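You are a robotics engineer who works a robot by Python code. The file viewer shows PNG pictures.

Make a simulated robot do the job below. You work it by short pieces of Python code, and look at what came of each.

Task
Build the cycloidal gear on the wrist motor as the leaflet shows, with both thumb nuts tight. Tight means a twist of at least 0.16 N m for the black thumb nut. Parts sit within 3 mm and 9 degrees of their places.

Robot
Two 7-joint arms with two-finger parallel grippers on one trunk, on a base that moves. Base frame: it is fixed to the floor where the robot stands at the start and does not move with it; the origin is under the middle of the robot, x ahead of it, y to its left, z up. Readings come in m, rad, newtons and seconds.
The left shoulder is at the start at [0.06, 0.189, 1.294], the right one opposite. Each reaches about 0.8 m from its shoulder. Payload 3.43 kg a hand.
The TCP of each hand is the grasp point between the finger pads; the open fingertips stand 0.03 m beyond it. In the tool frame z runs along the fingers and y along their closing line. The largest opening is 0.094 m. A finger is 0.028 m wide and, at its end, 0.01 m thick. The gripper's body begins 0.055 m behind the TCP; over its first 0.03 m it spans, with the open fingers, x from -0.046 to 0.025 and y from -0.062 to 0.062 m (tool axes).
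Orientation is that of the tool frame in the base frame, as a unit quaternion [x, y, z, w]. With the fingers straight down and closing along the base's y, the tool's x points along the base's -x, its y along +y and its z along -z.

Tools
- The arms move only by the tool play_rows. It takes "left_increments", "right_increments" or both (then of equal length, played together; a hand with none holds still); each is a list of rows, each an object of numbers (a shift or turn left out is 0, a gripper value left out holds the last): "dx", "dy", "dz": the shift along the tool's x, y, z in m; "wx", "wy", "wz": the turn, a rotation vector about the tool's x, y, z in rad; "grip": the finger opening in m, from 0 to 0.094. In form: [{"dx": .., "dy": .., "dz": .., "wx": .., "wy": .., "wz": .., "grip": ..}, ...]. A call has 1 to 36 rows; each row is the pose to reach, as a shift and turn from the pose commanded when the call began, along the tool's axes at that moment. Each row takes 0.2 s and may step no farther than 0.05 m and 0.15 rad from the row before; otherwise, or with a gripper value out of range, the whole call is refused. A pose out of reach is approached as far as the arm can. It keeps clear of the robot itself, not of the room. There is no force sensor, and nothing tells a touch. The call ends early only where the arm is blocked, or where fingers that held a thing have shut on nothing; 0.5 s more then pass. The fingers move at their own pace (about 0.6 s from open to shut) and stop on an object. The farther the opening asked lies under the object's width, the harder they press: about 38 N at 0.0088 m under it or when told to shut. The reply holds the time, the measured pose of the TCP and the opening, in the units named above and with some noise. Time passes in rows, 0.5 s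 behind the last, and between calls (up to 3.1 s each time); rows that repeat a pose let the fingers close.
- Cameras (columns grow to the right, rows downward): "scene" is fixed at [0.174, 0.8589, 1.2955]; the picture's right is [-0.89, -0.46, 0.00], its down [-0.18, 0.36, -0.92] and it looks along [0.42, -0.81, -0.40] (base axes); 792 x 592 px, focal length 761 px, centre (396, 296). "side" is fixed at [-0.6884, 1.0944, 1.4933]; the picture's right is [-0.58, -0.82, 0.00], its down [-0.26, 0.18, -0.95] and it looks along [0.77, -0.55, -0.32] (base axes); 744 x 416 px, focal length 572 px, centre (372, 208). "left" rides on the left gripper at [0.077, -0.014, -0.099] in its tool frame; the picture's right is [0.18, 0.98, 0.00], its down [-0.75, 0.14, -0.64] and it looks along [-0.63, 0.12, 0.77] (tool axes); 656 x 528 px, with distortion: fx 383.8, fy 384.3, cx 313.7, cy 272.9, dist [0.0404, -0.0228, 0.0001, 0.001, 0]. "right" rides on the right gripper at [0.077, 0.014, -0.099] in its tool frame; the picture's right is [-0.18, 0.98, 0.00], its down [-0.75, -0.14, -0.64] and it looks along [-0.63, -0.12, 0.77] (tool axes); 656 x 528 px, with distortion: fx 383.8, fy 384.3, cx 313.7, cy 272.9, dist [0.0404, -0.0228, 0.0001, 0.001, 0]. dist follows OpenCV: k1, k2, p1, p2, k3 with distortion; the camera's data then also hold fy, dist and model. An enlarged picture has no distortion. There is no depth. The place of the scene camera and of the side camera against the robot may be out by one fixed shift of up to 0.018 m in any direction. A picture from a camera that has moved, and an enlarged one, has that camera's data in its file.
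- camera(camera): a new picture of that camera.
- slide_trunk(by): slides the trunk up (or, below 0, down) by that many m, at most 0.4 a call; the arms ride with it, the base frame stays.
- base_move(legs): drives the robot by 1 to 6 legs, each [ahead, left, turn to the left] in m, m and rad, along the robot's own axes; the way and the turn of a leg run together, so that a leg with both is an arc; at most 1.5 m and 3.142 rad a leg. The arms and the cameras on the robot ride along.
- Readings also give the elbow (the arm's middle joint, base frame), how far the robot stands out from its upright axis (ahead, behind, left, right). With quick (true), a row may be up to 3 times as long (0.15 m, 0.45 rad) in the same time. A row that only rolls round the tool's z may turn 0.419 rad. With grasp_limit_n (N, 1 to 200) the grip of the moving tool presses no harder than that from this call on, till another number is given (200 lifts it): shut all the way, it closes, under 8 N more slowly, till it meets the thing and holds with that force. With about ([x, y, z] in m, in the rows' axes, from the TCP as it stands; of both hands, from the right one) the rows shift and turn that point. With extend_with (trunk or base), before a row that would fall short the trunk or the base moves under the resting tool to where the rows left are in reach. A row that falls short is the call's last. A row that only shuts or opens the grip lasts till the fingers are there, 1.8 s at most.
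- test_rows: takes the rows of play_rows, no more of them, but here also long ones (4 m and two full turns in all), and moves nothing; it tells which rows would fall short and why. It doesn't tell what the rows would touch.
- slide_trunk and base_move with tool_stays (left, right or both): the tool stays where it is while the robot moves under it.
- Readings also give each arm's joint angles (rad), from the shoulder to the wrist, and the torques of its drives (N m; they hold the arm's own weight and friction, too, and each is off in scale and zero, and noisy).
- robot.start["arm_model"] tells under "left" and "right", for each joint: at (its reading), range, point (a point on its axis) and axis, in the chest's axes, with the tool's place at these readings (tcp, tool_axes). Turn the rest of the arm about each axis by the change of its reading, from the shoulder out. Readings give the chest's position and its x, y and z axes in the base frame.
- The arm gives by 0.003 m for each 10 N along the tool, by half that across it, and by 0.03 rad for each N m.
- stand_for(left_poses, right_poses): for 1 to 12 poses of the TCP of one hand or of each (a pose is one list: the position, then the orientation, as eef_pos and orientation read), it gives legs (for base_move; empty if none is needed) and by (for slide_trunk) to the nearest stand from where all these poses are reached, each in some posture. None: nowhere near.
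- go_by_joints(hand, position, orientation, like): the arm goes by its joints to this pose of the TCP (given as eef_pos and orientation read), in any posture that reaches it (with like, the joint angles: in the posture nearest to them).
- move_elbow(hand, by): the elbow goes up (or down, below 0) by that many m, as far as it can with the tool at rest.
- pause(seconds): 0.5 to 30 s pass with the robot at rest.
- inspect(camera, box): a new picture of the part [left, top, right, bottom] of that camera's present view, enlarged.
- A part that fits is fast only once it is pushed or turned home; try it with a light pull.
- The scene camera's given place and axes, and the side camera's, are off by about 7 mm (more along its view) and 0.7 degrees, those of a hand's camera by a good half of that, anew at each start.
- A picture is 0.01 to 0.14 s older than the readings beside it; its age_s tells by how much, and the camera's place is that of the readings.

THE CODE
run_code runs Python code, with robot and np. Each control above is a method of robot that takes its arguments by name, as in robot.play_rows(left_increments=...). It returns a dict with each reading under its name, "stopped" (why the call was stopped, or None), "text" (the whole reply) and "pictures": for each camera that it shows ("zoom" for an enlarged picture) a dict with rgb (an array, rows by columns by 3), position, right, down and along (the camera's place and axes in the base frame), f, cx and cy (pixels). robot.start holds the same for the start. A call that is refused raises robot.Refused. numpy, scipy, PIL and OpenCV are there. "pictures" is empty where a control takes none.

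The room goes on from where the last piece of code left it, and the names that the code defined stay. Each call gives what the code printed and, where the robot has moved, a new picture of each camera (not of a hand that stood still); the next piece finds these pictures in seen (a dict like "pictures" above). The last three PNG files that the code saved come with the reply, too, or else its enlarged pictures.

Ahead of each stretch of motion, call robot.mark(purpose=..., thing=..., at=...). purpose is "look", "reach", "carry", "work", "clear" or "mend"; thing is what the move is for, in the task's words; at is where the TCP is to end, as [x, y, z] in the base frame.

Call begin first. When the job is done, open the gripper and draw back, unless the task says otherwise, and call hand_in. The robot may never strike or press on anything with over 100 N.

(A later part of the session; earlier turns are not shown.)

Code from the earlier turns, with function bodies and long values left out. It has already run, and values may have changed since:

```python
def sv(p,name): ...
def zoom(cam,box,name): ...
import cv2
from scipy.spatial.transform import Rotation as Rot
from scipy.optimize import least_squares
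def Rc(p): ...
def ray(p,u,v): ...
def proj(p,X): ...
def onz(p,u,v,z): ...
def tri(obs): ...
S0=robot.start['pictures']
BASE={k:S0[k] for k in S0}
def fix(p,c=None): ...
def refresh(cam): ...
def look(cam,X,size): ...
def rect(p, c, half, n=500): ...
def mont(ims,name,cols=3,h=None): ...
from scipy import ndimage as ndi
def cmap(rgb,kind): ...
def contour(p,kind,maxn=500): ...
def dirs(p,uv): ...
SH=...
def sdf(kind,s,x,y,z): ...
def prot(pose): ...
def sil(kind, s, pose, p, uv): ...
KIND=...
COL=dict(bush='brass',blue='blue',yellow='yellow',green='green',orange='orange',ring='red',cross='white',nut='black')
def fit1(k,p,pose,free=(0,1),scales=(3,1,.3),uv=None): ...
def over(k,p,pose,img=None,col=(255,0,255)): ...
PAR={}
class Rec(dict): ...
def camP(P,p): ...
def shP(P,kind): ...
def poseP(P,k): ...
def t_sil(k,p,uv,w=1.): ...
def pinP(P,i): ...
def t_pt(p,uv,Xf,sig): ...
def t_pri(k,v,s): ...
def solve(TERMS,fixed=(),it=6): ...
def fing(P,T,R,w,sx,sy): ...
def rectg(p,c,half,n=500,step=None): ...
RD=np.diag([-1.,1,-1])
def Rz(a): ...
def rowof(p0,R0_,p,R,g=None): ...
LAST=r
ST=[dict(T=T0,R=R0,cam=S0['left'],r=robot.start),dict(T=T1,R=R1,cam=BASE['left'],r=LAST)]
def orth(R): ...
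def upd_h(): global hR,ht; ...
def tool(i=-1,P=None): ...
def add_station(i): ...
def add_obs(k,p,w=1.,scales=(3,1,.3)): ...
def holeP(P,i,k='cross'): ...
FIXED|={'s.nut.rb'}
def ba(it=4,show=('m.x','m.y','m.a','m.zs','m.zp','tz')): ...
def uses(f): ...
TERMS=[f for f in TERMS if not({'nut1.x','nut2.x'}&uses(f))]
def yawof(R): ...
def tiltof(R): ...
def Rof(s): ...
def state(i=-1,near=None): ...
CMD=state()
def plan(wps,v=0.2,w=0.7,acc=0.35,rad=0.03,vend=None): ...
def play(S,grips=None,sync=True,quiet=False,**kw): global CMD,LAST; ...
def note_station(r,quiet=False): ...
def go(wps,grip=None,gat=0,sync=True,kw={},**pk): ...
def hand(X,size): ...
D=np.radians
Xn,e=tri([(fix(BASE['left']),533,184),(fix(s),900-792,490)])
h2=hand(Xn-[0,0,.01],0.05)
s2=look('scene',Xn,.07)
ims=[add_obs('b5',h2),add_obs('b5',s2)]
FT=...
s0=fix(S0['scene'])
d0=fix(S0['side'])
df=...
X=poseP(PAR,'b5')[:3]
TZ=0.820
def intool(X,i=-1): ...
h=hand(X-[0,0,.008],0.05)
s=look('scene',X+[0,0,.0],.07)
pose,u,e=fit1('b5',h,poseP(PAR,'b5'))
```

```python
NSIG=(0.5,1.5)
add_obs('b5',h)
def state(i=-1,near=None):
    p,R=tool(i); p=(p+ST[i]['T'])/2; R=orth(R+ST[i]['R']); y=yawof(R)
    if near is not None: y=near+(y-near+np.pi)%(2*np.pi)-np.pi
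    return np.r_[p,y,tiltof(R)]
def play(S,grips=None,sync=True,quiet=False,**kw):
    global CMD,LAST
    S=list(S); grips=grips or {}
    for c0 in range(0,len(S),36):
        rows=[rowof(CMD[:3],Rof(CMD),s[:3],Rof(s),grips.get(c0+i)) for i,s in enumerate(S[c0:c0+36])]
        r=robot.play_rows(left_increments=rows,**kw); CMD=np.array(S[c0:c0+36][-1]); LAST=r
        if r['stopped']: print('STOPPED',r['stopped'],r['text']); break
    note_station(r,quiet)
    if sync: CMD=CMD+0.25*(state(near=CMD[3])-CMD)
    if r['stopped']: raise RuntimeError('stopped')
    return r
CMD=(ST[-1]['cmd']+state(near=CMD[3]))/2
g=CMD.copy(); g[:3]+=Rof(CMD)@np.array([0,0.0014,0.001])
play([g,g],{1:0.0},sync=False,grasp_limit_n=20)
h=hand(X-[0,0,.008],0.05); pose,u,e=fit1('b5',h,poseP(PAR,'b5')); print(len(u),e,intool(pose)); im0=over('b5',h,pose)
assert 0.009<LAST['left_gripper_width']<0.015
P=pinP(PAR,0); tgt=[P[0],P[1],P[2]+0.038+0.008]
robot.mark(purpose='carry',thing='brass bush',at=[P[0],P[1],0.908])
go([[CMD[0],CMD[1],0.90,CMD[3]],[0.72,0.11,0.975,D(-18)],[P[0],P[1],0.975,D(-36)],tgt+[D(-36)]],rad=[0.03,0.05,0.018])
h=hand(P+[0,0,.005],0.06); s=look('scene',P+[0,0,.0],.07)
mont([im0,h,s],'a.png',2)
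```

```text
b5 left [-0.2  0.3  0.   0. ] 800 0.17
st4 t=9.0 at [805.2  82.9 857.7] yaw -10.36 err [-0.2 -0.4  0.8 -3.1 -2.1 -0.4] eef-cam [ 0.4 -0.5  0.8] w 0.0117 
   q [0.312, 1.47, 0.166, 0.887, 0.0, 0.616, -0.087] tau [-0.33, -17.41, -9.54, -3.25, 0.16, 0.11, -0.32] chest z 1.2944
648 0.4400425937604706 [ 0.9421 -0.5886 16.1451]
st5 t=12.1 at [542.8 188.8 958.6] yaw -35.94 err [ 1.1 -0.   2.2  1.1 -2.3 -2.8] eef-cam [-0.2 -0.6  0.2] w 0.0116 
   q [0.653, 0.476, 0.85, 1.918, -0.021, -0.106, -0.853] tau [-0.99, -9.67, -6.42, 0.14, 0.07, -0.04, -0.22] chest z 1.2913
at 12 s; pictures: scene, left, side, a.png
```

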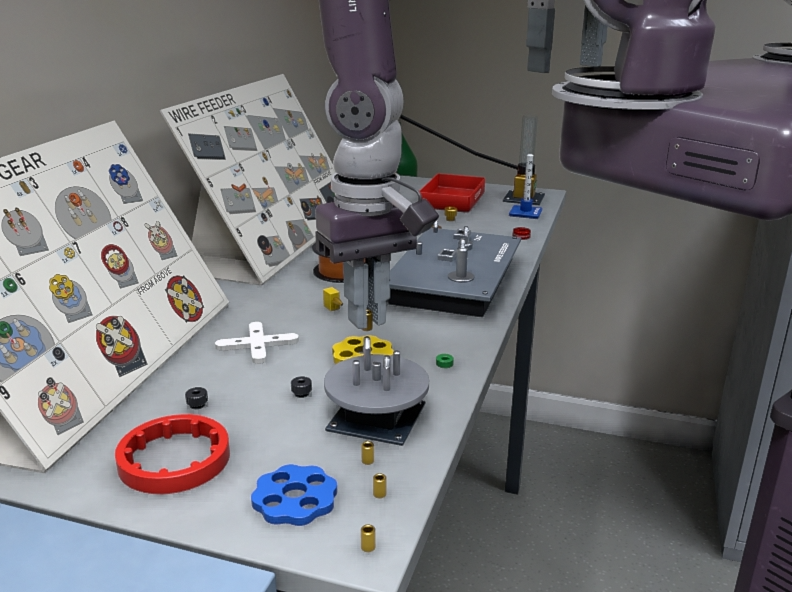

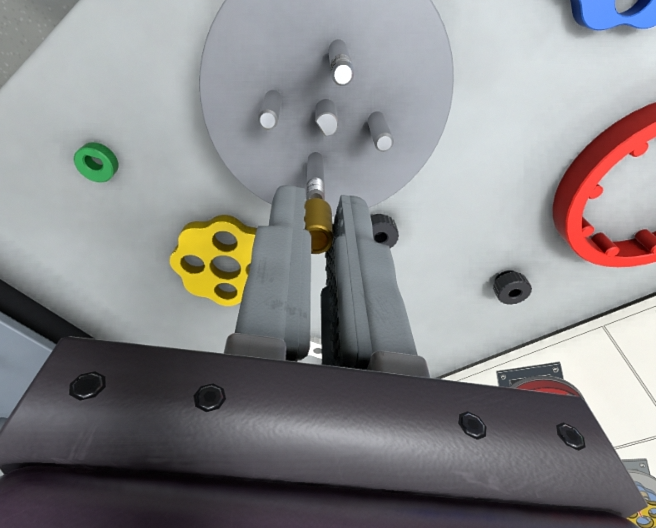

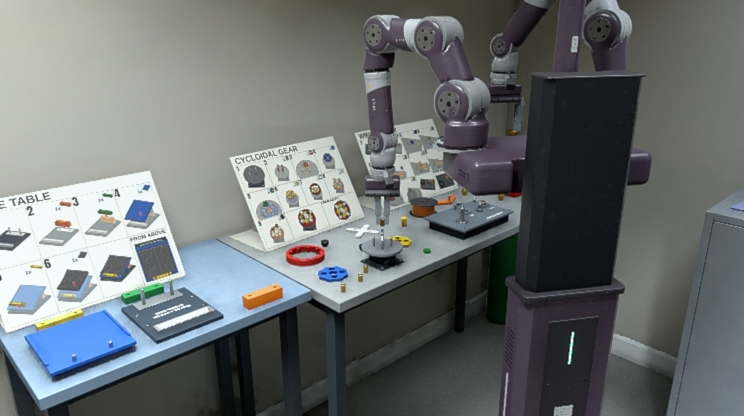

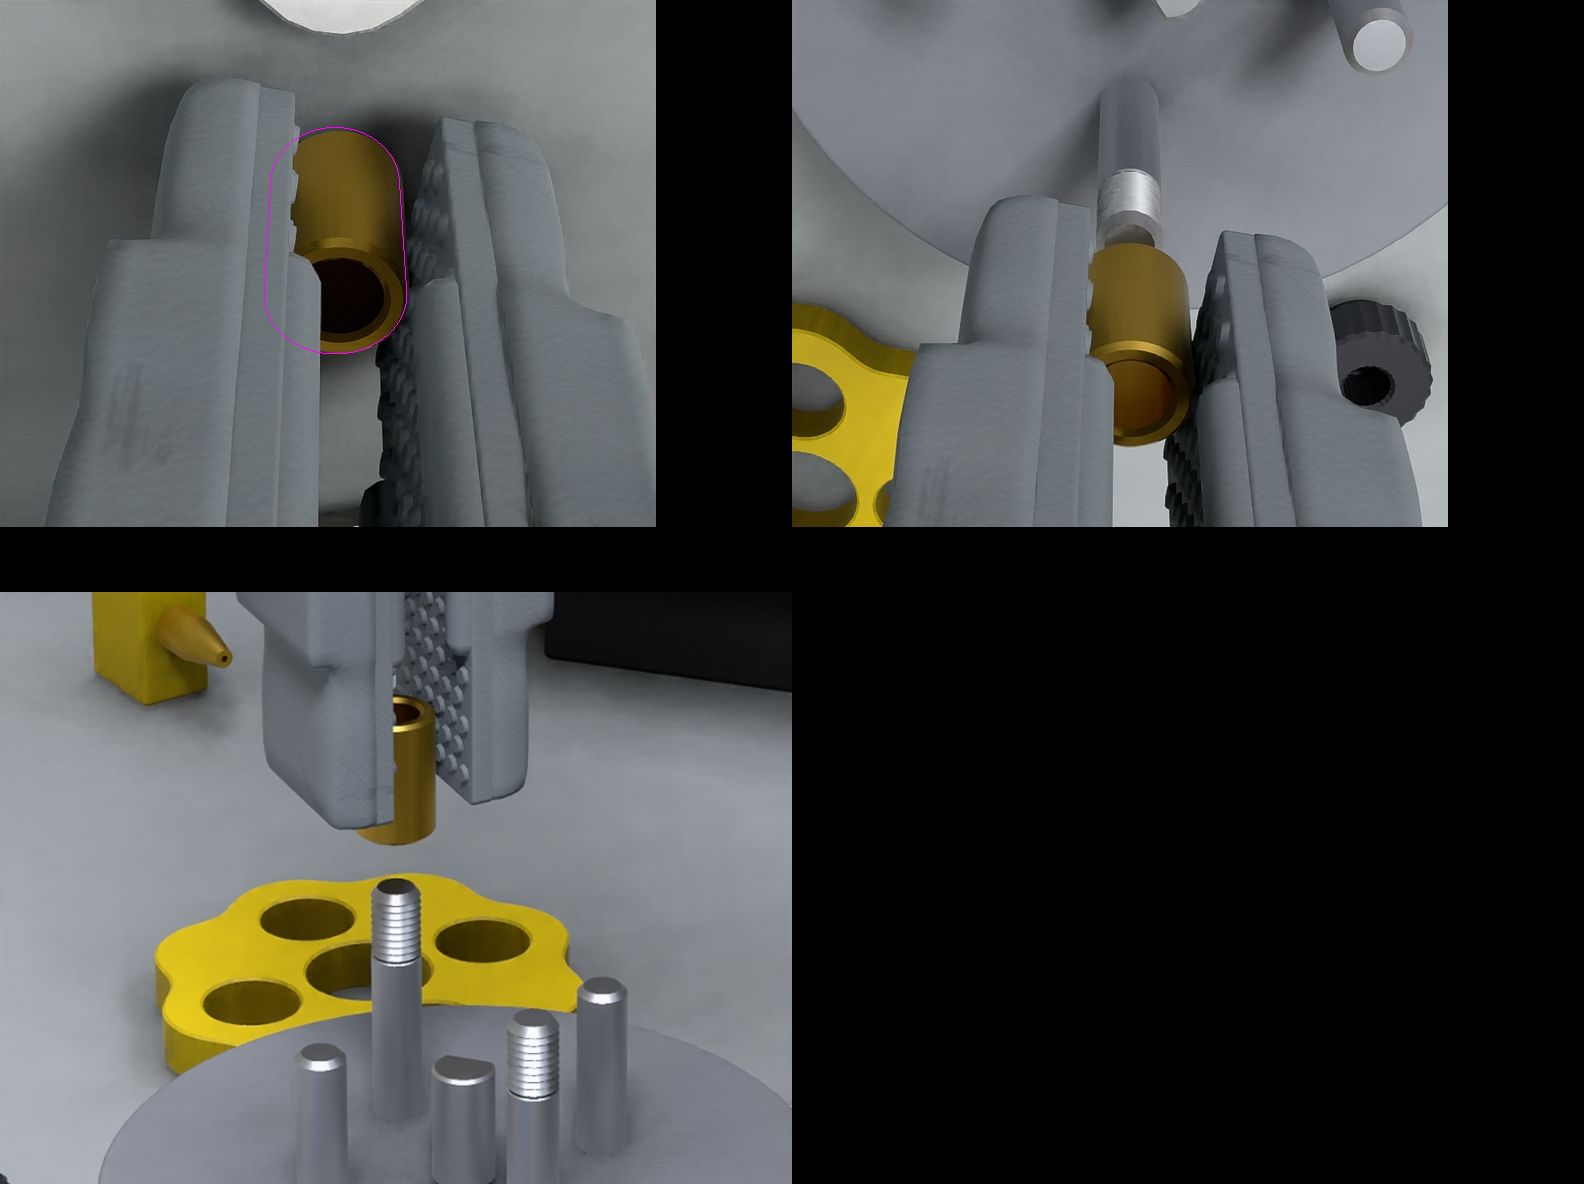

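```python
def findcircle(p,X,radii,search=2.,res=0.04,arc=None):
    half=(max(radii)+search+1)*1e-3; n=int(2*half*1e3/res); im=cv2.GaussianBlur(rect(camP(PAR,p),X,half,n).astype(np.float32),(0,0),1.5); res=2*half*1e3/n
    gy,gx=np.gradient(im,axis=(0,1)); th=np.linspace(0,2*np.pi,72,endpoint=False) if arc is None else np.linspace(arc[0],arc[1],60)
    ur,uc=-np.cos(th),-np.sin(th)
    def score(dx,dy,r):
        rr=(n/2-.5-dx[:,None]/res+r/res*ur); cc=(n/2-.5-dy[:,None]/res+r/res*uc); s=0
        for ch in range(3): s=s+(ndi.map_coordinates(gy[...,ch],[rr,cc],order=1)*ur+ndi.map_coordinates(gx[...,ch],[rr,cc],order=1)*uc)**2
        return (s**.25).mean(1)
    best=(0,0,0,radii[0])
    for span,step in((search,.1),(.12,.02)):
        g=np.arange(-span,span+1e-6,step); dx,dy=[v.ravel() for v in np.meshgrid(g+best[1],g+best[2])]
        for r in (radii if step==.1 else best[3]+np.array([-.05,0,.05])):
            sc=score(dx,dy,r); j=sc.argmax()
            if sc[j]>best[0]: best=(sc[j],dx[j],dy[j],r)
    Xf=np.array(X[:3])+[best[1]*1e-3,best[2]*1e-3,0]
    vis=im.clip(0,255).astype(np.uint8).copy(); cv2.circle(vis,(int((n/2-.5-best[2]/res)*16),int((n/2-.5-best[1]/res)*16)),int(best[3]/res*16),(255,0,255),1,cv2.LINE_AA,4)
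    return Xf,best,cv2.resize(vis,(250,250))
def pins(ids):
    vs=[]
    for i in ids:
        X=pinP(PAR,i); p=hand(X,0.025)
        Xf,b_,v=findcircle(p,X,np.arange(2.5,3.2,.1) if i<4 else np.arange(4.1,4.7,.1),arc=(D(0),D(200)) if i==4 else None); print('pin',i,np.round(b_,2)); vs.append(v)
        TERMS.append(t_pt(p,proj(camP(PAR,p),Xf)[0],lambda P,i=i:pinP(P,i),0.1))
    return np.hstack(vs)
def fitN(k,ps,pose,free=(0,1,2,4,5),scales=(1,.3,.12),prior=(2,2,2,30,20,20),uvs=None):
    kind=KIND[k]; s=SH[kind]; qs=[camP(PAR,p) for p in ps]; pose=np.r_[pose,np.zeros(6-len(pose))]; p0=pose.copy(); free=list(free)
    uvs=uvs or [contour(p,COL[kind]) for p in ps]
    for sc in scales:
        us=[uv[np.abs(sil(kind,s,pose,q,uv))<max(3*sc,.6)] for q,uv in zip(qs,uvs)]; us=[u[::max(1,len(u)//300)] for u in us]
        def f(v):
            pp=pose.copy(); pp[free]+=(v-1)*1e-3
            r=[sil(kind,s,pp,q,u) for q,u in zip(qs,us) if len(u)]
            return np.r_[np.concatenate([np.sign(x)*np.sqrt(x*x/(x*x+sc*sc))*np.sqrt(30/max(len(x),60)) for x in r]),((pp-p0)*1e3/prior)[free]]
        v=least_squares(f,np.ones(len(free)),diff_step=1e-3).x; pose[free]+=(v-1)*1e-3
    print('fit',k,[(int((np.abs(sil(kind,s,pose,q,uv))<.25).sum()),len(uv)) for q,uv in zip(qs,uvs)])
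    return pose
def over(k,p,pose,img=None,col=(255,0,255)):
    q=camP(PAR,p); im=(p['rgb'] if img is None else img).copy(); H,W=im.shape[:2]
    uu,vv=np.meshgrid(np.arange(0,W,2)+1.,np.arange(0,H,2)+1.); f=sil(KIND[k],SH[KIND[k]],pose,q,np.stack([uu.ravel(),vv.ravel()],1)).reshape(uu.shape)
    m=(cv2.resize(f.astype(np.float32),None,fx=2,fy=2,interpolation=cv2.INTER_LINEAR)[:H,:W]<0).astype(np.uint8)
    e=(cv2.dilate(m,np.array([[0,1,0],[1,1,1],[0,1,0]],np.uint8))-m)>0; im[e]=col; return im
def bottom(k,pose): return pose[:3]+prot(pose)@np.array([0,0,-SH[KIND[k]]['h']*1e-3])
def intool(X,i=-1):
    add_station(i%len(ST)); p,R=tool(i,PAR); return R.T@(np.array(X[:3])-p)*1e3
v=pins([1,2,3,4]); hg=hand(poseP(PAR,'green')[:3],.04); hy=hand(poseP(PAR,'yellow')[:3],.1); hr=hand(poseP(PAR,'ring')[:3],.12)
add_obs('yellow',hy); add_obs('ring',hr); add_obs('green',hg,scales=(1,.3))
upd_h(); sd=ba(6,('m.x','m.y','m.a','m.R','m.zs','m.zp','m.zc','tz')); print([round(PAR[f'n.5.{j}'],2) for j in range(6)])
p_,R_=tool(-1,PAR); pose=fitN('b5',[h,s],np.r_[p_+R_@[0.0005,0,0.017],0])
print(pose,intool(pose),intool(bottom('b5',pose)),'target-bottom',(pinP(PAR,0)-bottom('b5',pose))*1e3)
mont([over('b5',h,pose),over('b5',s,pose),v,rectg(hg,poseP(PAR,'green'),.0125)],'a.png',2)
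```

```text
pin 1 [4.88 1.16 0.42 2.95]
pin 2 [7.16 1.36 0.52 2.95]
pin 3 [4.82 1.24 0.74 2.95]
pin 4 [4.82 1.38 0.54 4.45]
yellow left [ 0.7  1.3  0.  -0.9] 1595 0.11
ring left [0.7 0.2 0.  1.6] 1255 0.11
green left [1.  1.5 0.  0. ] 983 0.05
cost 315.4 m.x=522.97(0.28) m.y=202.97(0.26) m.a=-635.69(2.07) m.R=24.43(0.05) m.zs=910.12(0.35) m.zp=898.26(0.35) m.zc=889.51(0.38) tz=819.91(0.34)
left [-0.0595 -3.3986 -0.2445  4.0554 -1.2878  1.2625] scene [-1.7974 -2.109  14.4133 -3.1543 14.0235 -0.2101]
[np.float64(-0.67), np.float64(-0.05), np.float64(-0.74), np.float64(-0.28), np.float64(0.14), np.float64(-0.43)]
fit b5 [(241, 1111), (228, 2049)]
[ 0.5425  0.1884  0.9411  0.      0.006  -0.0072] [-0.3205 -0.1456 18.1683] [-0.2913  0.0468 38.9843] target-bottom [ -0.0652  -0.0488 -10.1261]
at 12 s; pictures: a.png
```

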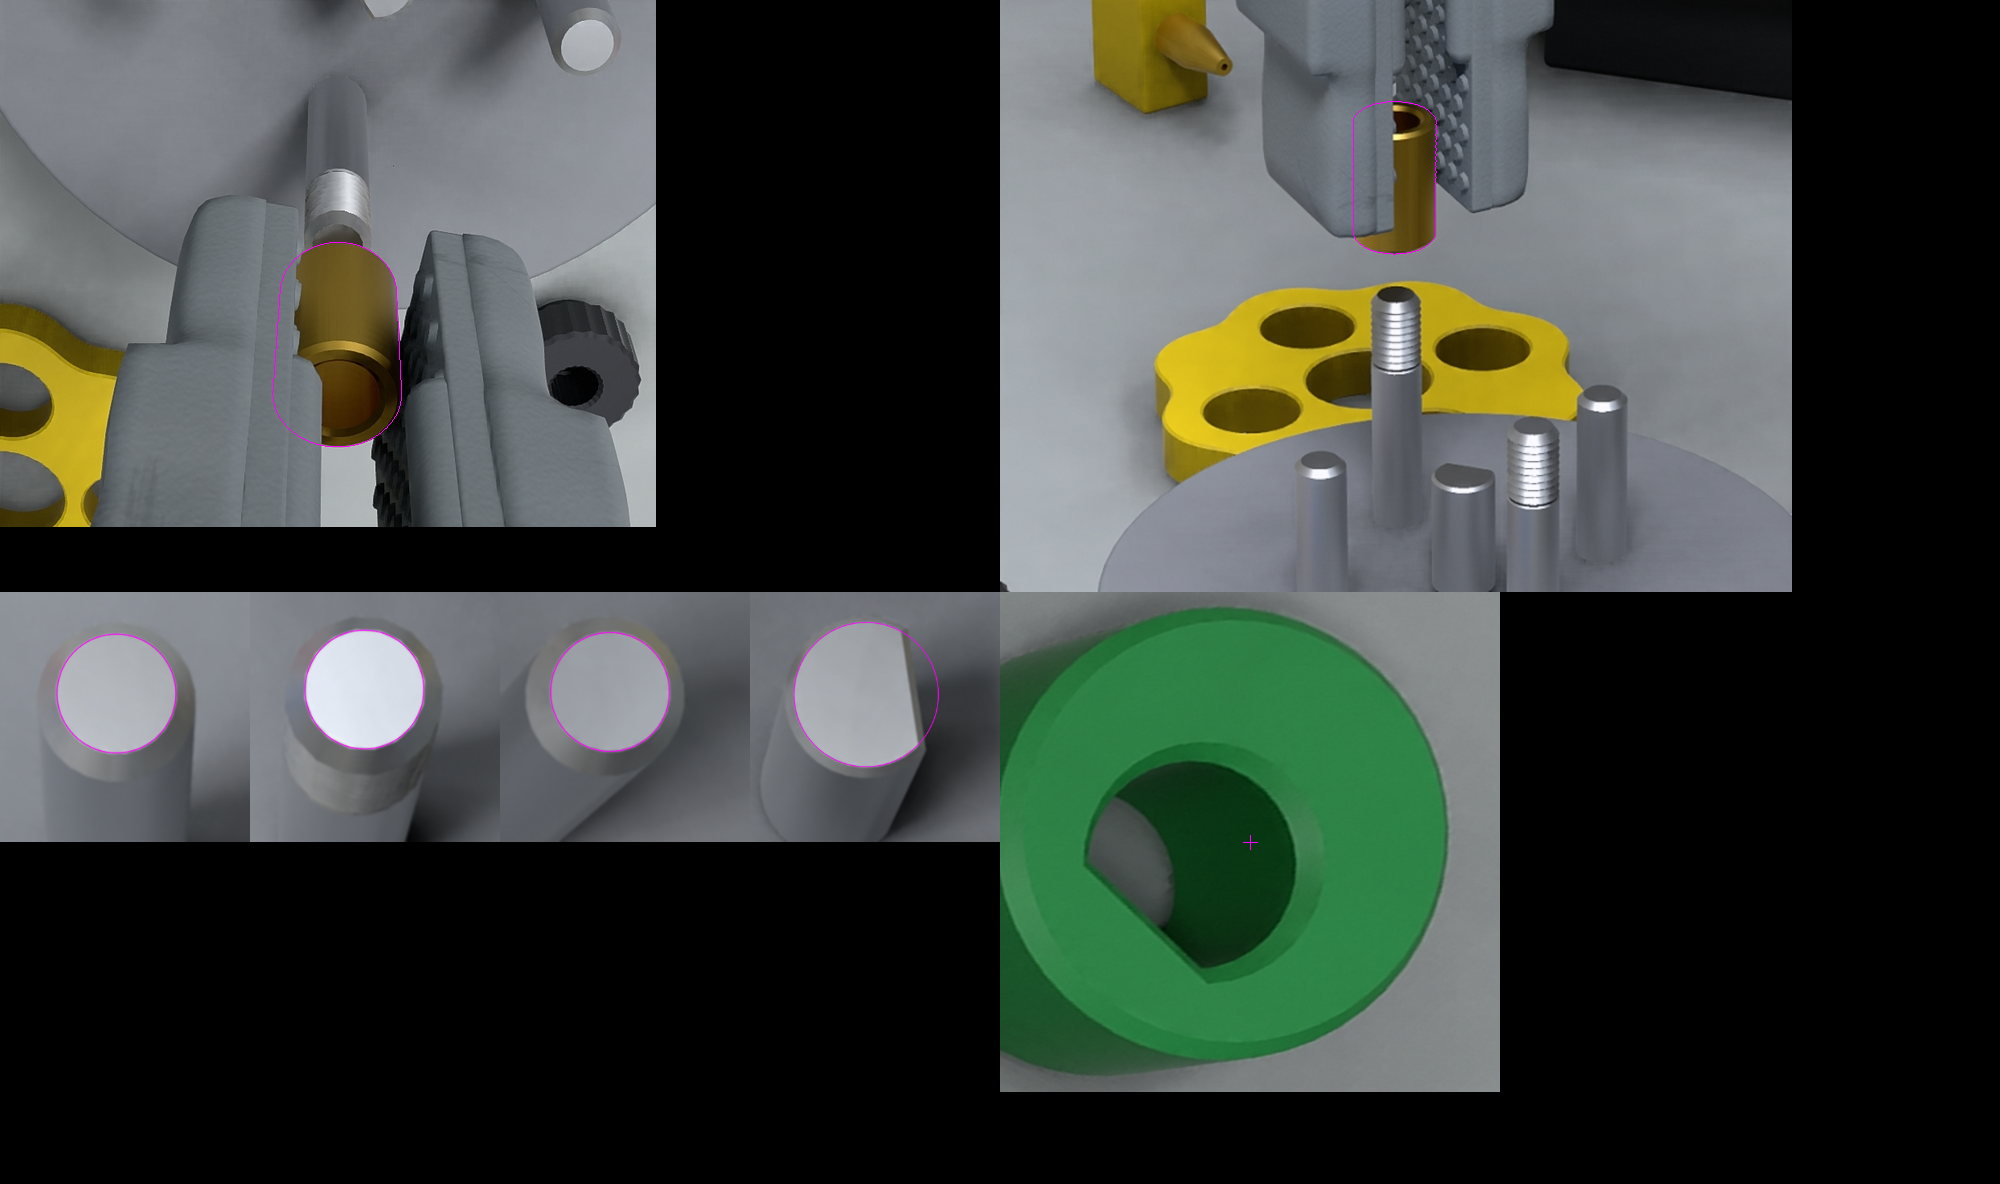

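```python
PZ=0.870
dz=bottom('b5',pose)[2]-PZ
g=CMD.copy(); g[2]-=dz
robot.mark(purpose='carry',thing='brass bush',at=list(g[:3]))
go([g],v=0.04,acc=0.1,sync=False)
P=pinP(PAR,0); h=hand([P[0],P[1],PZ+.012],0.06); s=look('scene',[P[0],P[1],PZ+.012],.07)
pose=fitN('b5',[h,s],np.r_[P[:2],PZ+.021,0]); print(pose,intool(pose),(bottom('b5',pose)-[P[0],P[1],PZ])*1e3)
mont([over('b5',h,pose),over('b5',s,pose)],'a.png',2)
```

```text
st6 t=14.2 at [542.5 188.9 907.7] yaw -35.90 err [ 0.5  0.   1.   1.4 -1.7 -2.8] eef-cam [-0.9 -0.2 -0.4] w 0.0116 
   q [0.654, 0.654, 0.895, 1.77, -0.016, -0.183, -0.859] tau [-0.89, -9.7, -5.62, -0.07, 0.15, -0.12, -0.3] chest z 1.2914
fit b5 [(89, 676), (138, 1062)]
[ 0.5429  0.188   0.8906  0.      0.003  -0.0014] [-0.2425 -1.1009 17.5642] [ 0.3298 -0.3559 -0.2429]
at 14 s; pictures: scene, left, side, a.png
```

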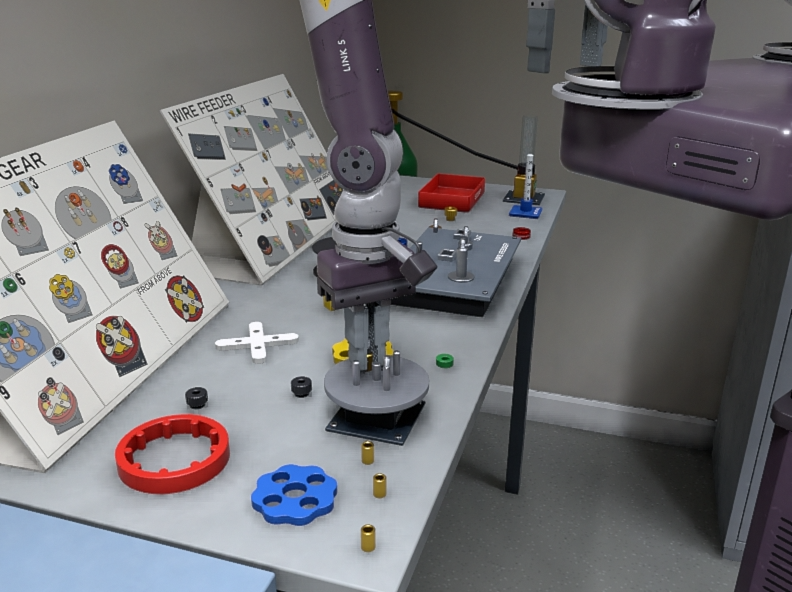

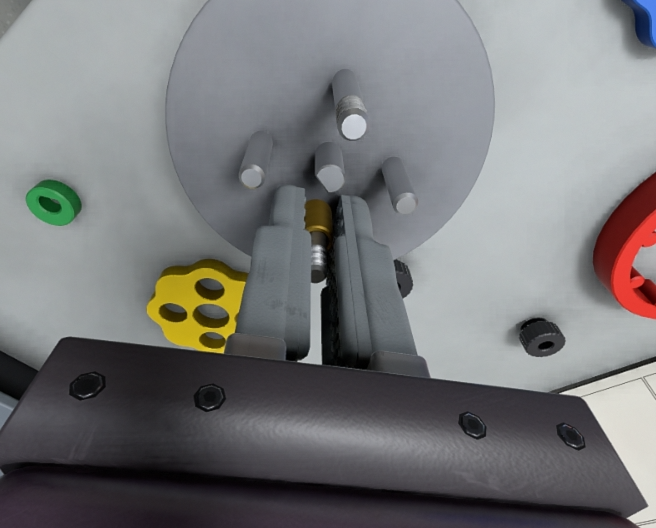

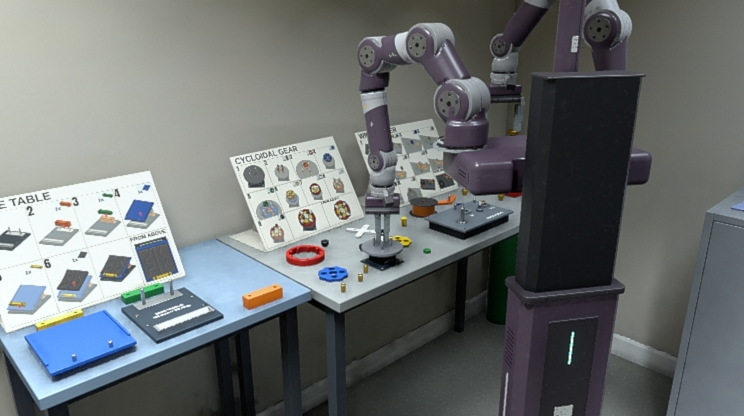

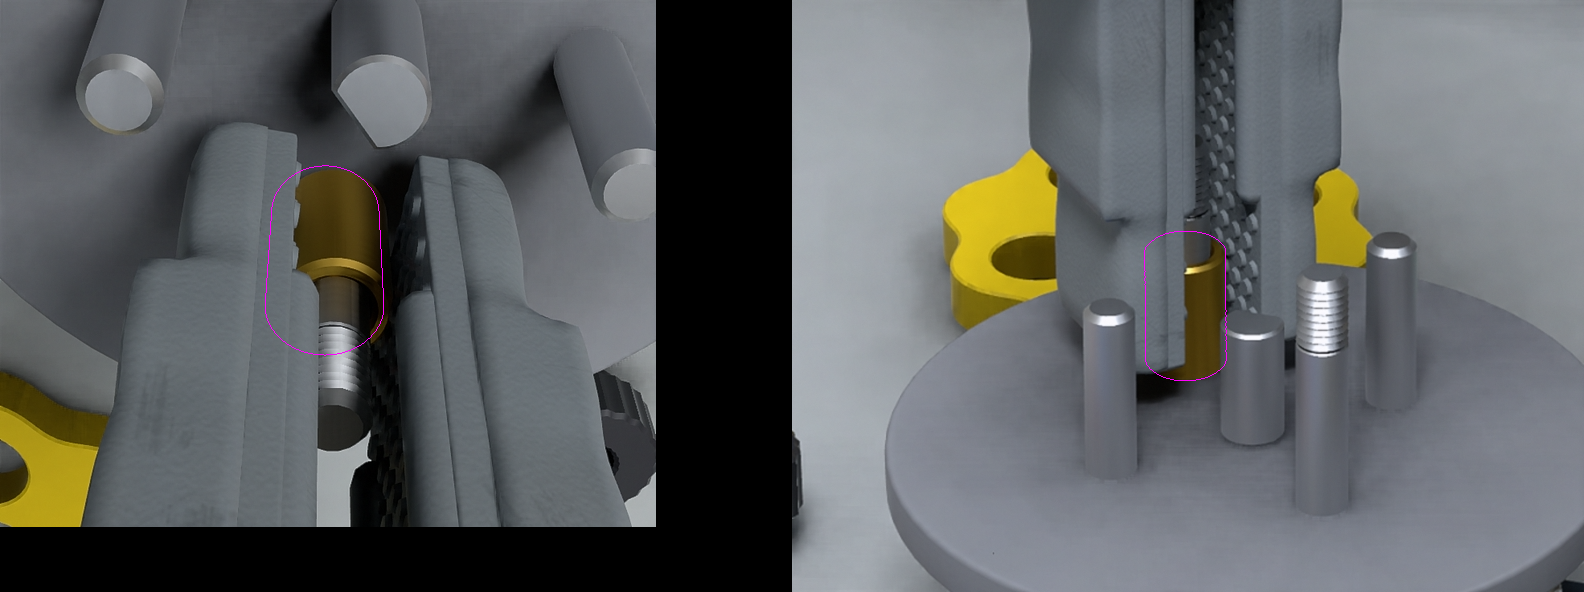

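```python
def release_and(wps,open1,open2=None,gat=0.4,nw=2,kw={},**pk):
    S=plan(wps,**pk); g={0:open1}
    if open2 is not None: g[nw+int(gat*len(S))]=open2
    return play([CMD.copy()]*nw+list(S),g,True,**kw)
X=poseP(PAR,'b3')[:3]; print(X,np.degrees(np.arctan2(*(X-pinP(PAR,4))[1::-1])),np.linalg.norm((X-pinP(PAR,4))[:2]))
robot.mark(purpose='clear',thing='brass bush',at=list(CMD[:3]))
play([CMD.copy()],{0:0.028},sync=False,quiet=True)
robot.mark(purpose='reach',thing='brass bush',at=[X[0],X[1],TZ+0.037])
go([[CMD[0],CMD[1],0.968,CMD[3]],[X[0],X[1],0.968,D(-67)],[X[0],X[1],TZ+0.0365,D(-67)]],rad=[0.025,0.035],v=0.18,acc=0.25)
def chk(k,size=0.05):
    X=poseP(PAR,k); h=hand(X[:3]-[0,0,SH[KIND[k]]['h']*.4e-3],size); s=look('scene',X[:3],max(size,.07))
    pose,u,e=fit1(k,h,X); t=tool(-1); d=t[1].T@(pose[:3]-t[0])*1e3; print(k,pose,len(u),round(e,2),'in tool',d,'by state',Rof(state()).T@(X[:3]-state()[:3])*1e3)
    mont([over(k,h,pose),s],'a.png',2); return d,h
d,h=chk('b3')
```

```text
[0.4931 0.2798 0.8407] 111.24442538992888 0.08242120357737268
st8 t=17.7 at [491.9 279.3 855.7] yaw -66.85 err [-1.2 -0.5 -0.8  2.5 -1.9 -2.5] eef-cam [ 0.5 -0.5  0.6] w 0.0278 
   q [1.086, 0.806, 0.979, 1.573, -0.017, -0.218, -1.831] tau [-0.31, -10.65, -5.06, 0.78, 0.07, -0.06, -0.3] chest z 1.2913
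b3 [0.49   0.2808 0.8407 0.    ] 814 0.14 in tool [ 1.533  -0.8962 14.3601] by state [ 0.0504  1.3056 14.9685]
at 18 s; pictures: scene, left, side, a.png
```

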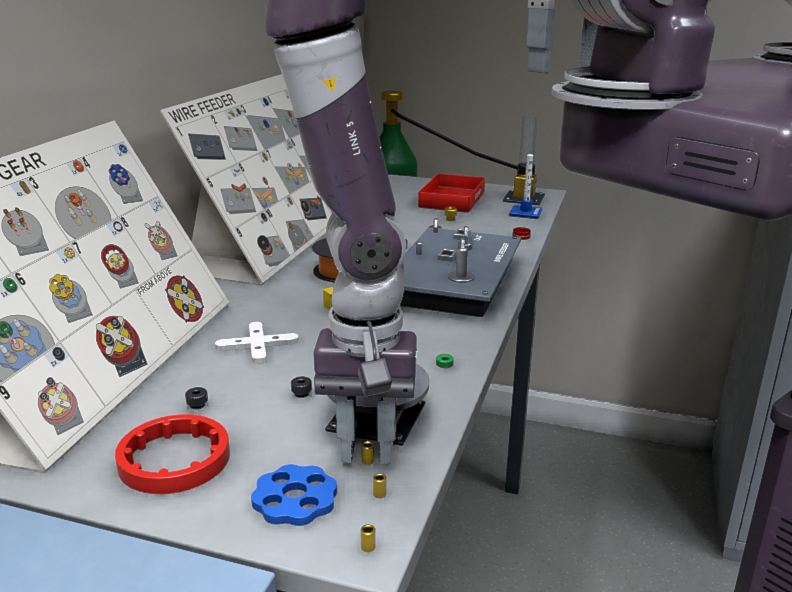

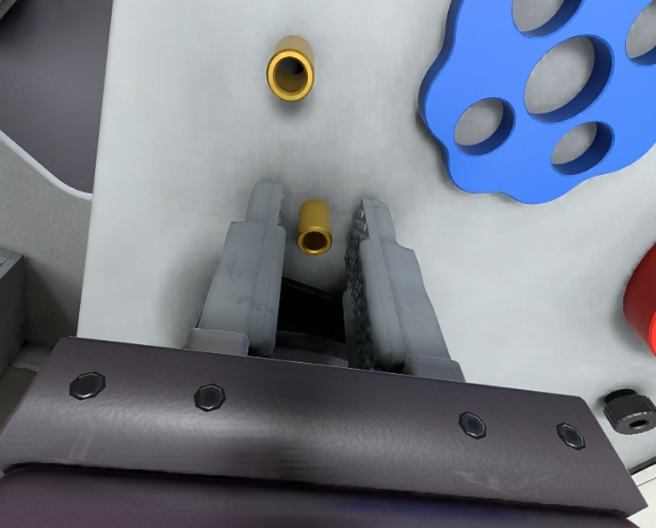

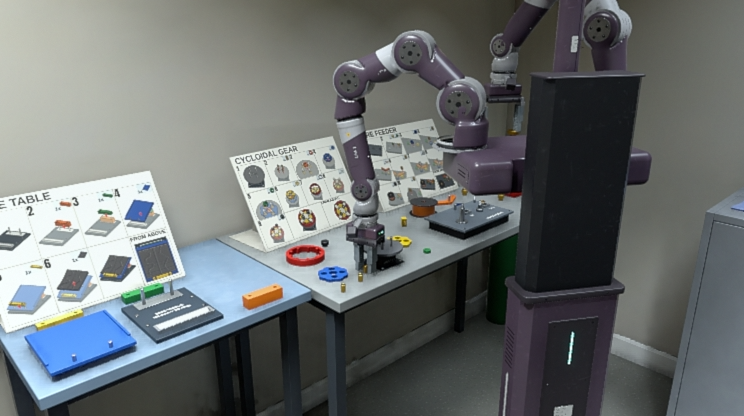

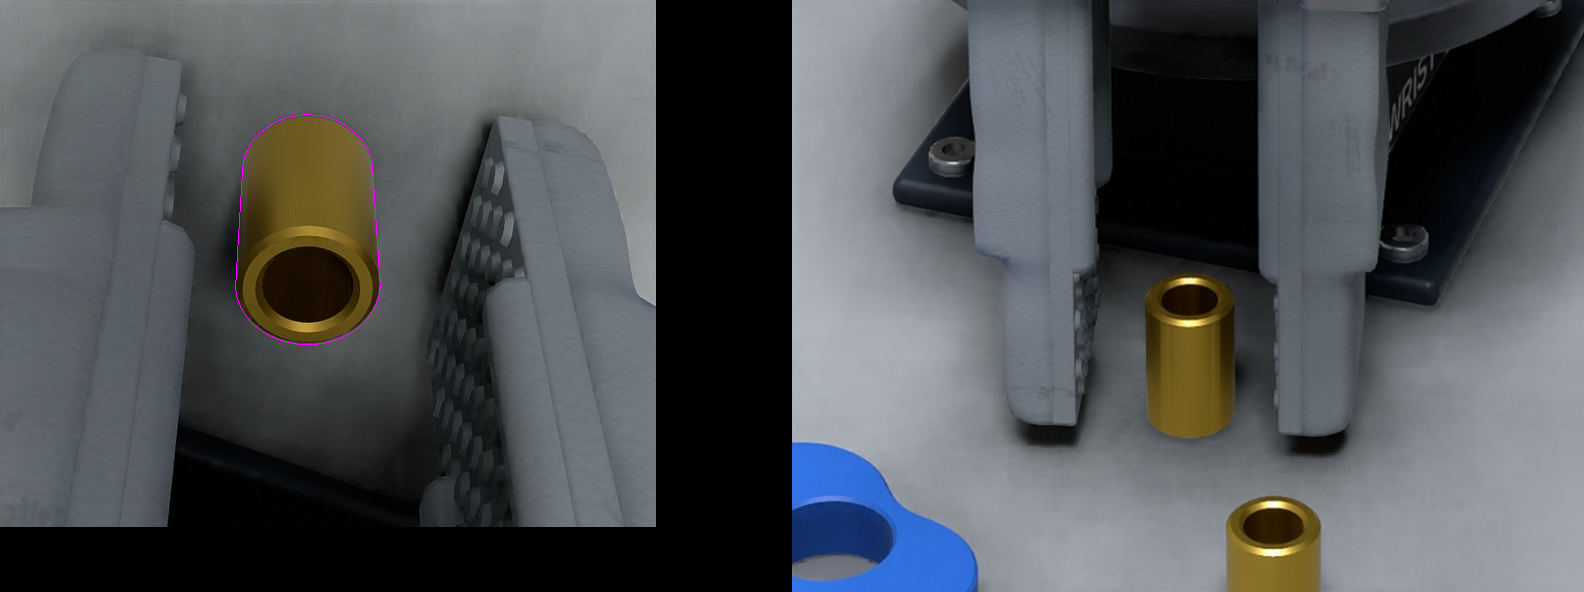

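```python
add_obs('b3',h); add_obs('b2',hand(poseP(PAR,'b2')[:3]-[0,0,.01],.04)); add_obs('blue',hand(poseP(PAR,'blue')[:3],.1))
upd_h(); SHOW=('m.x','m.y','m.a','m.zs','m.zp','m.zc','tz','b1.x','b1.y','b2.x','b2.y','b3.x','b3.y')
def stn(): 
    for i in range(len(ST)):
        if f'n.{i}.0' in PAR and PAR[f'n.{i}.0']!=0: print(i,np.array([PAR[f'n.{i}.{j}'] for j in range(6)]).round(2),((tool(i,PAR)[0]-tool(i)[0])*1e3).round(2))
sd=ba(6,SHOW); stn()
g=CMD.copy(); g[:3]+=Rof(CMD)@np.array([0,-0.0008,-0.001])
play([g,g],{1:0.0},sync=False)
assert 0.009<LAST['left_gripper_width']<0.015
GZ=state()[2]-TZ
P=pinP(PAR,2)
robot.mark(purpose='carry',thing='brass bush',at=[P[0],P[1],PZ+GZ])
go([[CMD[0],CMD[1],0.968,CMD[3]],[P[0],P[1],0.968,D(-36.4)],[P[0],P[1],P[2]+GZ+0.007,D(-36.4)]],rad=[0.03,0.012],v=0.18,acc=0.25)
h=hand(P+[0,0,.008],0.05); s=look('scene',P+[0,0,.0],.07)
mont([h,s],'a.png',2)
```

```text
b3 left [-3.1  1.   0.   0. ] 814 0.14
b2 left [-2.6  0.2  0.   0. ] 912 0.07
blue left [-3.7  0.1  0.   1.7] 1985 0.25
cost 413.6 m.x=522.52(0.26) m.y=203.03(0.25) m.a=-635.14(2.06) m.zs=909.99(0.33) m.zp=898.12(0.33) m.zc=889.36(0.36) tz=819.78(0.30) b1.x=432.71(0.30) b1.y=390.03(0.28) b2.x=457.18(0.27) b2.y=321.32(0.25) b3.x=492.59(0.27) b3.y=279.86(0.25)
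left [-0.107  -3.3577 -0.4737  4.1049 -0.93    1.1915] scene [-1.116  -1.9574 14.1385 -3.2447 13.6353 -0.5264]
0 [0.15 0.05 0.91 0.17 0.02 1.15] [ 0.56  0.26 -0.68]
1 [ 0.49 -0.33  0.71  0.24 -0.21  0.31] [ 0.27  0.41 -0.77]
2 [ 0.47 -0.51 -0.63  0.93  1.   -0.32] [-0.73  0.78  0.08]
3 [ 0.31 -0.27 -0.25  0.49  0.37  0.01] [-0.42  0.35 -0.02]
5 [-0.81 -0.41 -0.71  0.15  0.2  -0.73] [-1.05 -0.37  0.26]
8 [ 1.38  1.38 -0.34 -1.61  1.37  1.55] [1.85 0.03 1.27]
st9 t=19.6 at [492.  279.1 857.6] yaw -66.79 err [-0.  -0.2  0.3  3.1 -3.3 -4.7] eef-cam [-0.9  0.2  0.3] w 0.0121 
   q [1.091, 0.799, 0.981, 1.58, -0.023, -0.22, -1.829] tau [-0.31, -10.89, -5.35, 0.85, 0.09, 0.12, -0.28] chest z 1.2913
st10 t=22.1 at [503.5 218.1 955. ] yaw -36.28 err [ 0.6  0.6  0.4  2.  -1.7  2.3] eef-cam [-0.3 -0.6 -0.1] w 0.012 
   q [0.826, 0.414, 0.965, 1.932, 0.0, -0.168, -1.054] tau [-0.29, -9.58, -5.9, 0.9, 0.05, -0.02, -0.25] chest z 1.2913
at 22 s; pictures: scene, left, side, a.png
```

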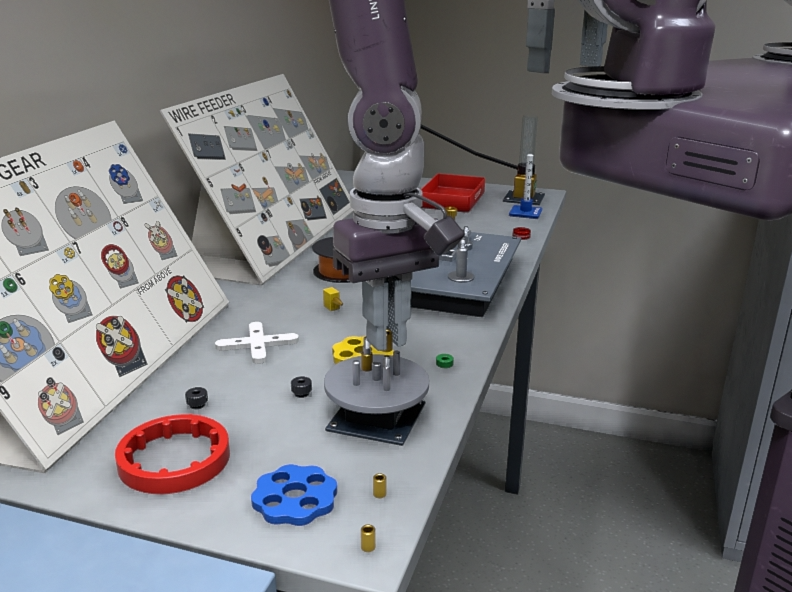

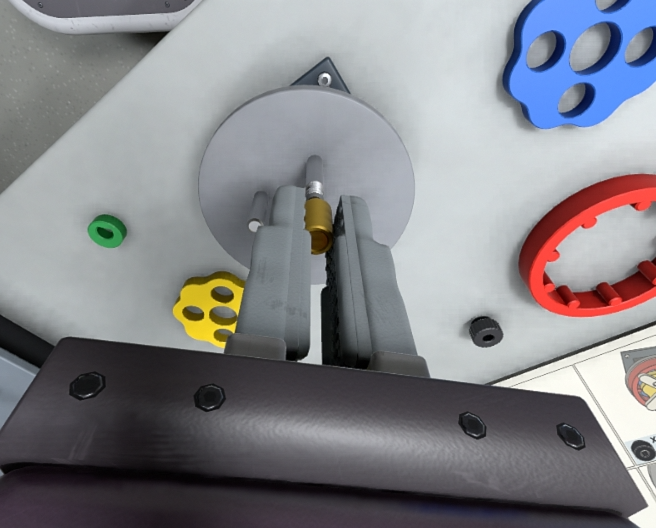

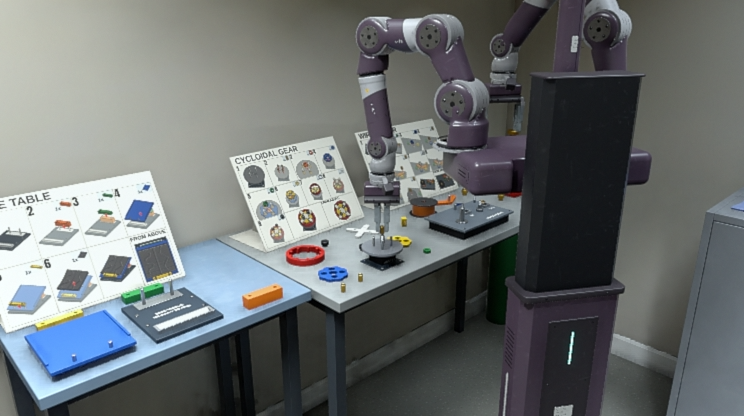

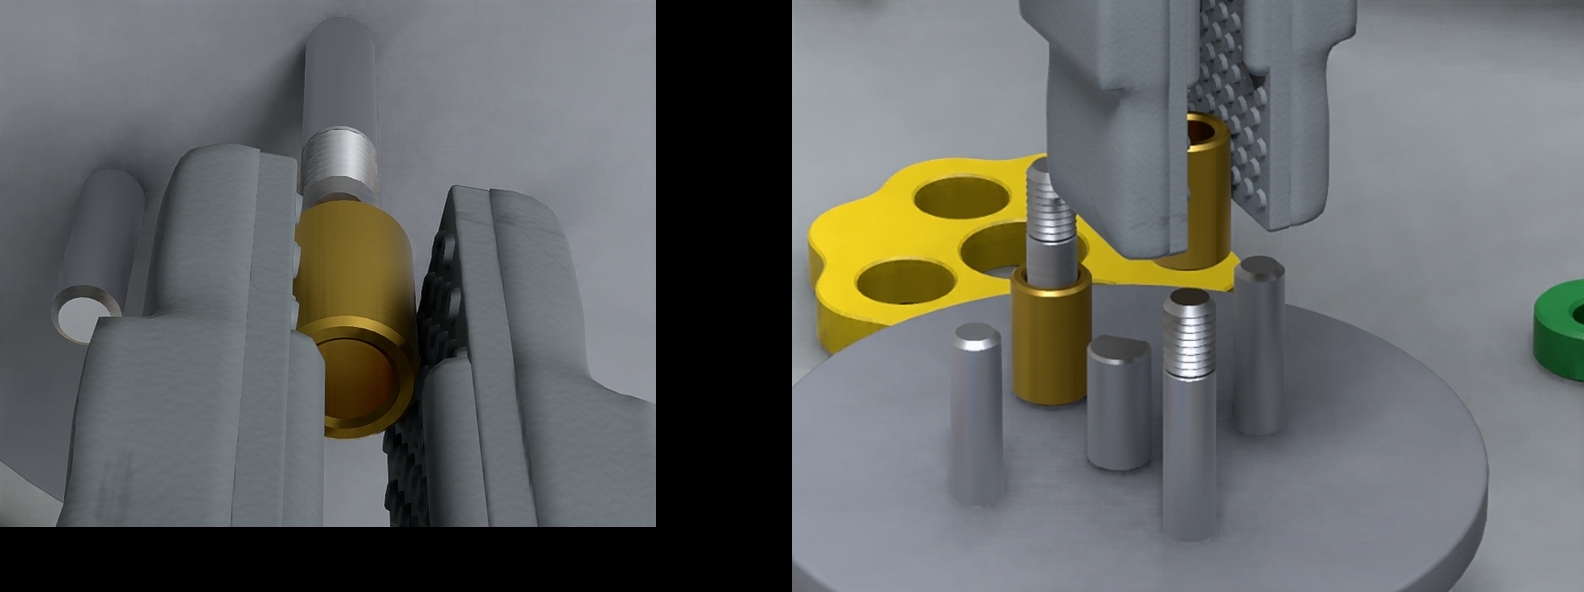

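```python
NSIG=(0.9,2.5)
def locate(keys,pinids=(),it=5):
    ims=[]
    for k in keys:
        X=poseP(PAR,k)[:3]
        try: ims.append(add_obs(k,hand(X-[0,0,.004],dict(bush=.04,green=.04,orange=.04,blue=.1,yellow=.1,ring=.13)[KIND[k]]),scales=(2,.7,.3)))
        except Exception as e: print(k,'skip',str(e)[:50])
    v=pins(pinids) if len(pinids) else None
    upd_h(); ba(it,SHOW); i=len(ST)-1; print('station',np.array([PAR[f'n.{i}.{j}'] for j in range(6)]).round(2),((tool(i,PAR)[0]-CMD[:3])*1e3).round(2)); return v
v=locate(['green','yellow','ring','blue'],[3])
def held_bush(i):
    p_,R_=tool(-1,PAR); pose=fitN('b5',[h,s],np.r_[p_+R_@[0.0005,0,GZ-0.021],0])
    d=(pinP(PAR,i)-bottom('b5',pose)); print(pose,intool(pose),intool(bottom('b5',pose)),'target-bottom',d*1e3)
    mont([over('b5',h,pose),over('b5',s,pose)],'a.png',2); return pose,d
pose,d=held_bush(2); stn()
```

```text
green left [0.8 1.4 0.  0. ] 790 0.03
yellow left [0.5 1.4 0.  2.4] 1391 0.06
ring left [-0.1  0.7  0.   3.4] 1679 0.14
blue left [0.2 0.3 0.  1.5] 2345 0.05
pin 3 [4.   0.34 1.02 3.  ]
cost 367.5 m.x=522.56(0.37) m.y=203.07(0.36) m.a=-634.94(2.06) m.zs=909.83(0.44) m.zp=897.98(0.43) m.zc=889.22(0.46) tz=819.65(0.42) b1.x=432.79(0.43) b1.y=389.98(0.41) b2.x=457.24(0.40) b2.y=321.31(0.38) b3.x=492.64(0.39) b3.y=279.86(0.37)
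left [-0.2054 -3.4243 -0.4252  4.1631 -1.8323  0.5077] scene [-1.2361 -1.621  14.578  -3.0478 13.6981 -0.6412]
station [-0.43  0.43 -0.7   1.01 -0.88  1.24] [0.09 0.49 1.14]
fit b5 [(306, 754), (174, 1764)]
[0.5032 0.2177 0.9381 0.     0.0162 0.0076] [-0.3857 -0.2534 17.8037] [-0.0915 -0.0119 38.6045] target-bottom [-0.15   -0.484  -7.4276]
0 [0.36 0.06 1.25 0.26 0.51 1.68] [ 0.73  0.57 -0.94]
1 [ 0.85 -0.41  0.88  0.19  0.24  0.55] [ 0.42  0.81 -0.96]
2 [ 0.77 -0.59 -0.67  0.83  1.22 -0.13] [-0.72  1.12  0.07]
3 [ 0.58 -0.31 -0.55  0.59  0.57 -0.  ] [-0.65  0.65  0.18]
5 [-0.63 -0.49 -0.59 -0.15  0.96 -0.26] [-0.89 -0.15  0.15]
8 [ 1.82  1.45 -0.35 -2.15  0.77  1.29] [2.21 0.15 1.37]
10 [-0.43  0.43 -0.7   1.01 -0.88  1.24] [-0.43 -0.38  0.74]
at 22 s; pictures: a.png
```

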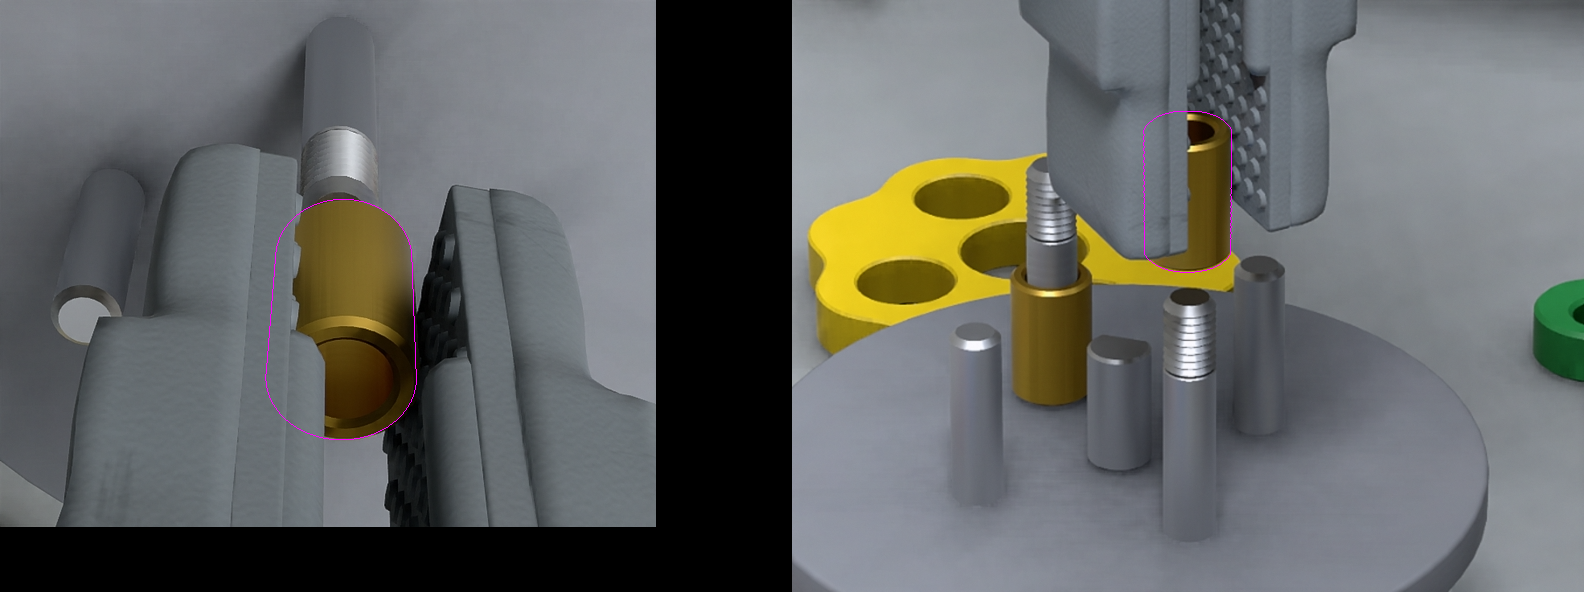

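```python
def seat_bush(i,pose,d):
    global PZ,h,s
    PZ=PAR['m.zs']*1e-3-0.0401
    a_=CMD.copy(); a_[:2]+=d[:2]; a_[2]+=d[2]+0.002; g=a_.copy(); g[2]=CMD[2]-(bottom('b5',pose)[2]-PZ)-0.0002
    robot.mark(purpose='carry',thing='brass bush',at=list(g[:3]))
    go([a_,g],v=0.04,acc=0.1,rad=0.002,sync=False)
    P=pinP(PAR,i); h=hand([P[0],P[1],PZ+.012],0.06); s=look('scene',[P[0],P[1],PZ+.012],.07)
    q=fitN('b5',[h,s],np.r_[P[:2],PZ+.021,0]); e=(bottom('b5',q)-[P[0],P[1],PZ])*1e3; print(q,intool(q),e)
    mont([over('b5',h,q),over('b5',s,q)],'b.png',2)
    n=(np.abs(sil('bush',SH['bush'],q,camP(PAR,h),contour(h,'brass')))<.25).sum()
    assert np.abs(e).max()<1.5 and n>60 and abs(state()[2]-CMD[2])<0.0025
def reach_bush(k,yaw):
    global TZ
    X=poseP(PAR,k)[:3]; TZ=PAR['tz']*1e-3
    robot.mark(purpose='clear',thing='brass bush',at=list(CMD[:3]))
    play([CMD.copy()],{0:0.028},sync=False,quiet=True)
    robot.mark(purpose='reach',thing='brass bush',at=[X[0],X[1],TZ+0.038])
    go([[CMD[0],CMD[1],0.968,CMD[3]],[X[0],X[1],0.965,yaw],[X[0],X[1],TZ+0.0375,yaw]],rad=[0.025,0.05],v=0.18,acc=0.25)
    return chk(k)
seat_bush(2,pose,d)
d,h=reach_bush('b2',D(8))
```

```text
st11 t=24.0 at [502.9 217.3 907. ] yaw -36.49 err [ 0.1  0.1  0.  -2.1 -0.7  3.4] eef-cam [ 0.7 -0.4 -0.4] w 0.012 
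   q [0.827, 0.586, 1.014, 1.782, -0.002, -0.239, -1.056] tau [-0.74, -10.03, -5.36, 0.87, 0.18, -0.07, -0.31] chest z 1.2913
fit b5 [(29, 418), (191, 1192)]
[0.5025 0.2182 0.8914 0.     0.0019 0.0024] [ 0.1581  0.6899 16.0269] [-0.4487  0.7217  0.8583]
Traceback (most recent call last):
  File "code26", line 21, in <module>
    seat_bush(2,pose,d)
    ~~~~~~~~~^^^^^^^^^^
  File "code26", line 12, in seat_bush
    assert np.abs(e).max()<1.5 and n>60 and abs(state()[2]-CMD[2])<0.0025
           ^^^^^^^^^^^^^^^^^^^^^^^^^^^^^^^^^^^^^^^^^^^^^^^^^^^^^^^^^^^^^^
AssertionError
at 24 s; pictures: scene, left, side, b.png
```

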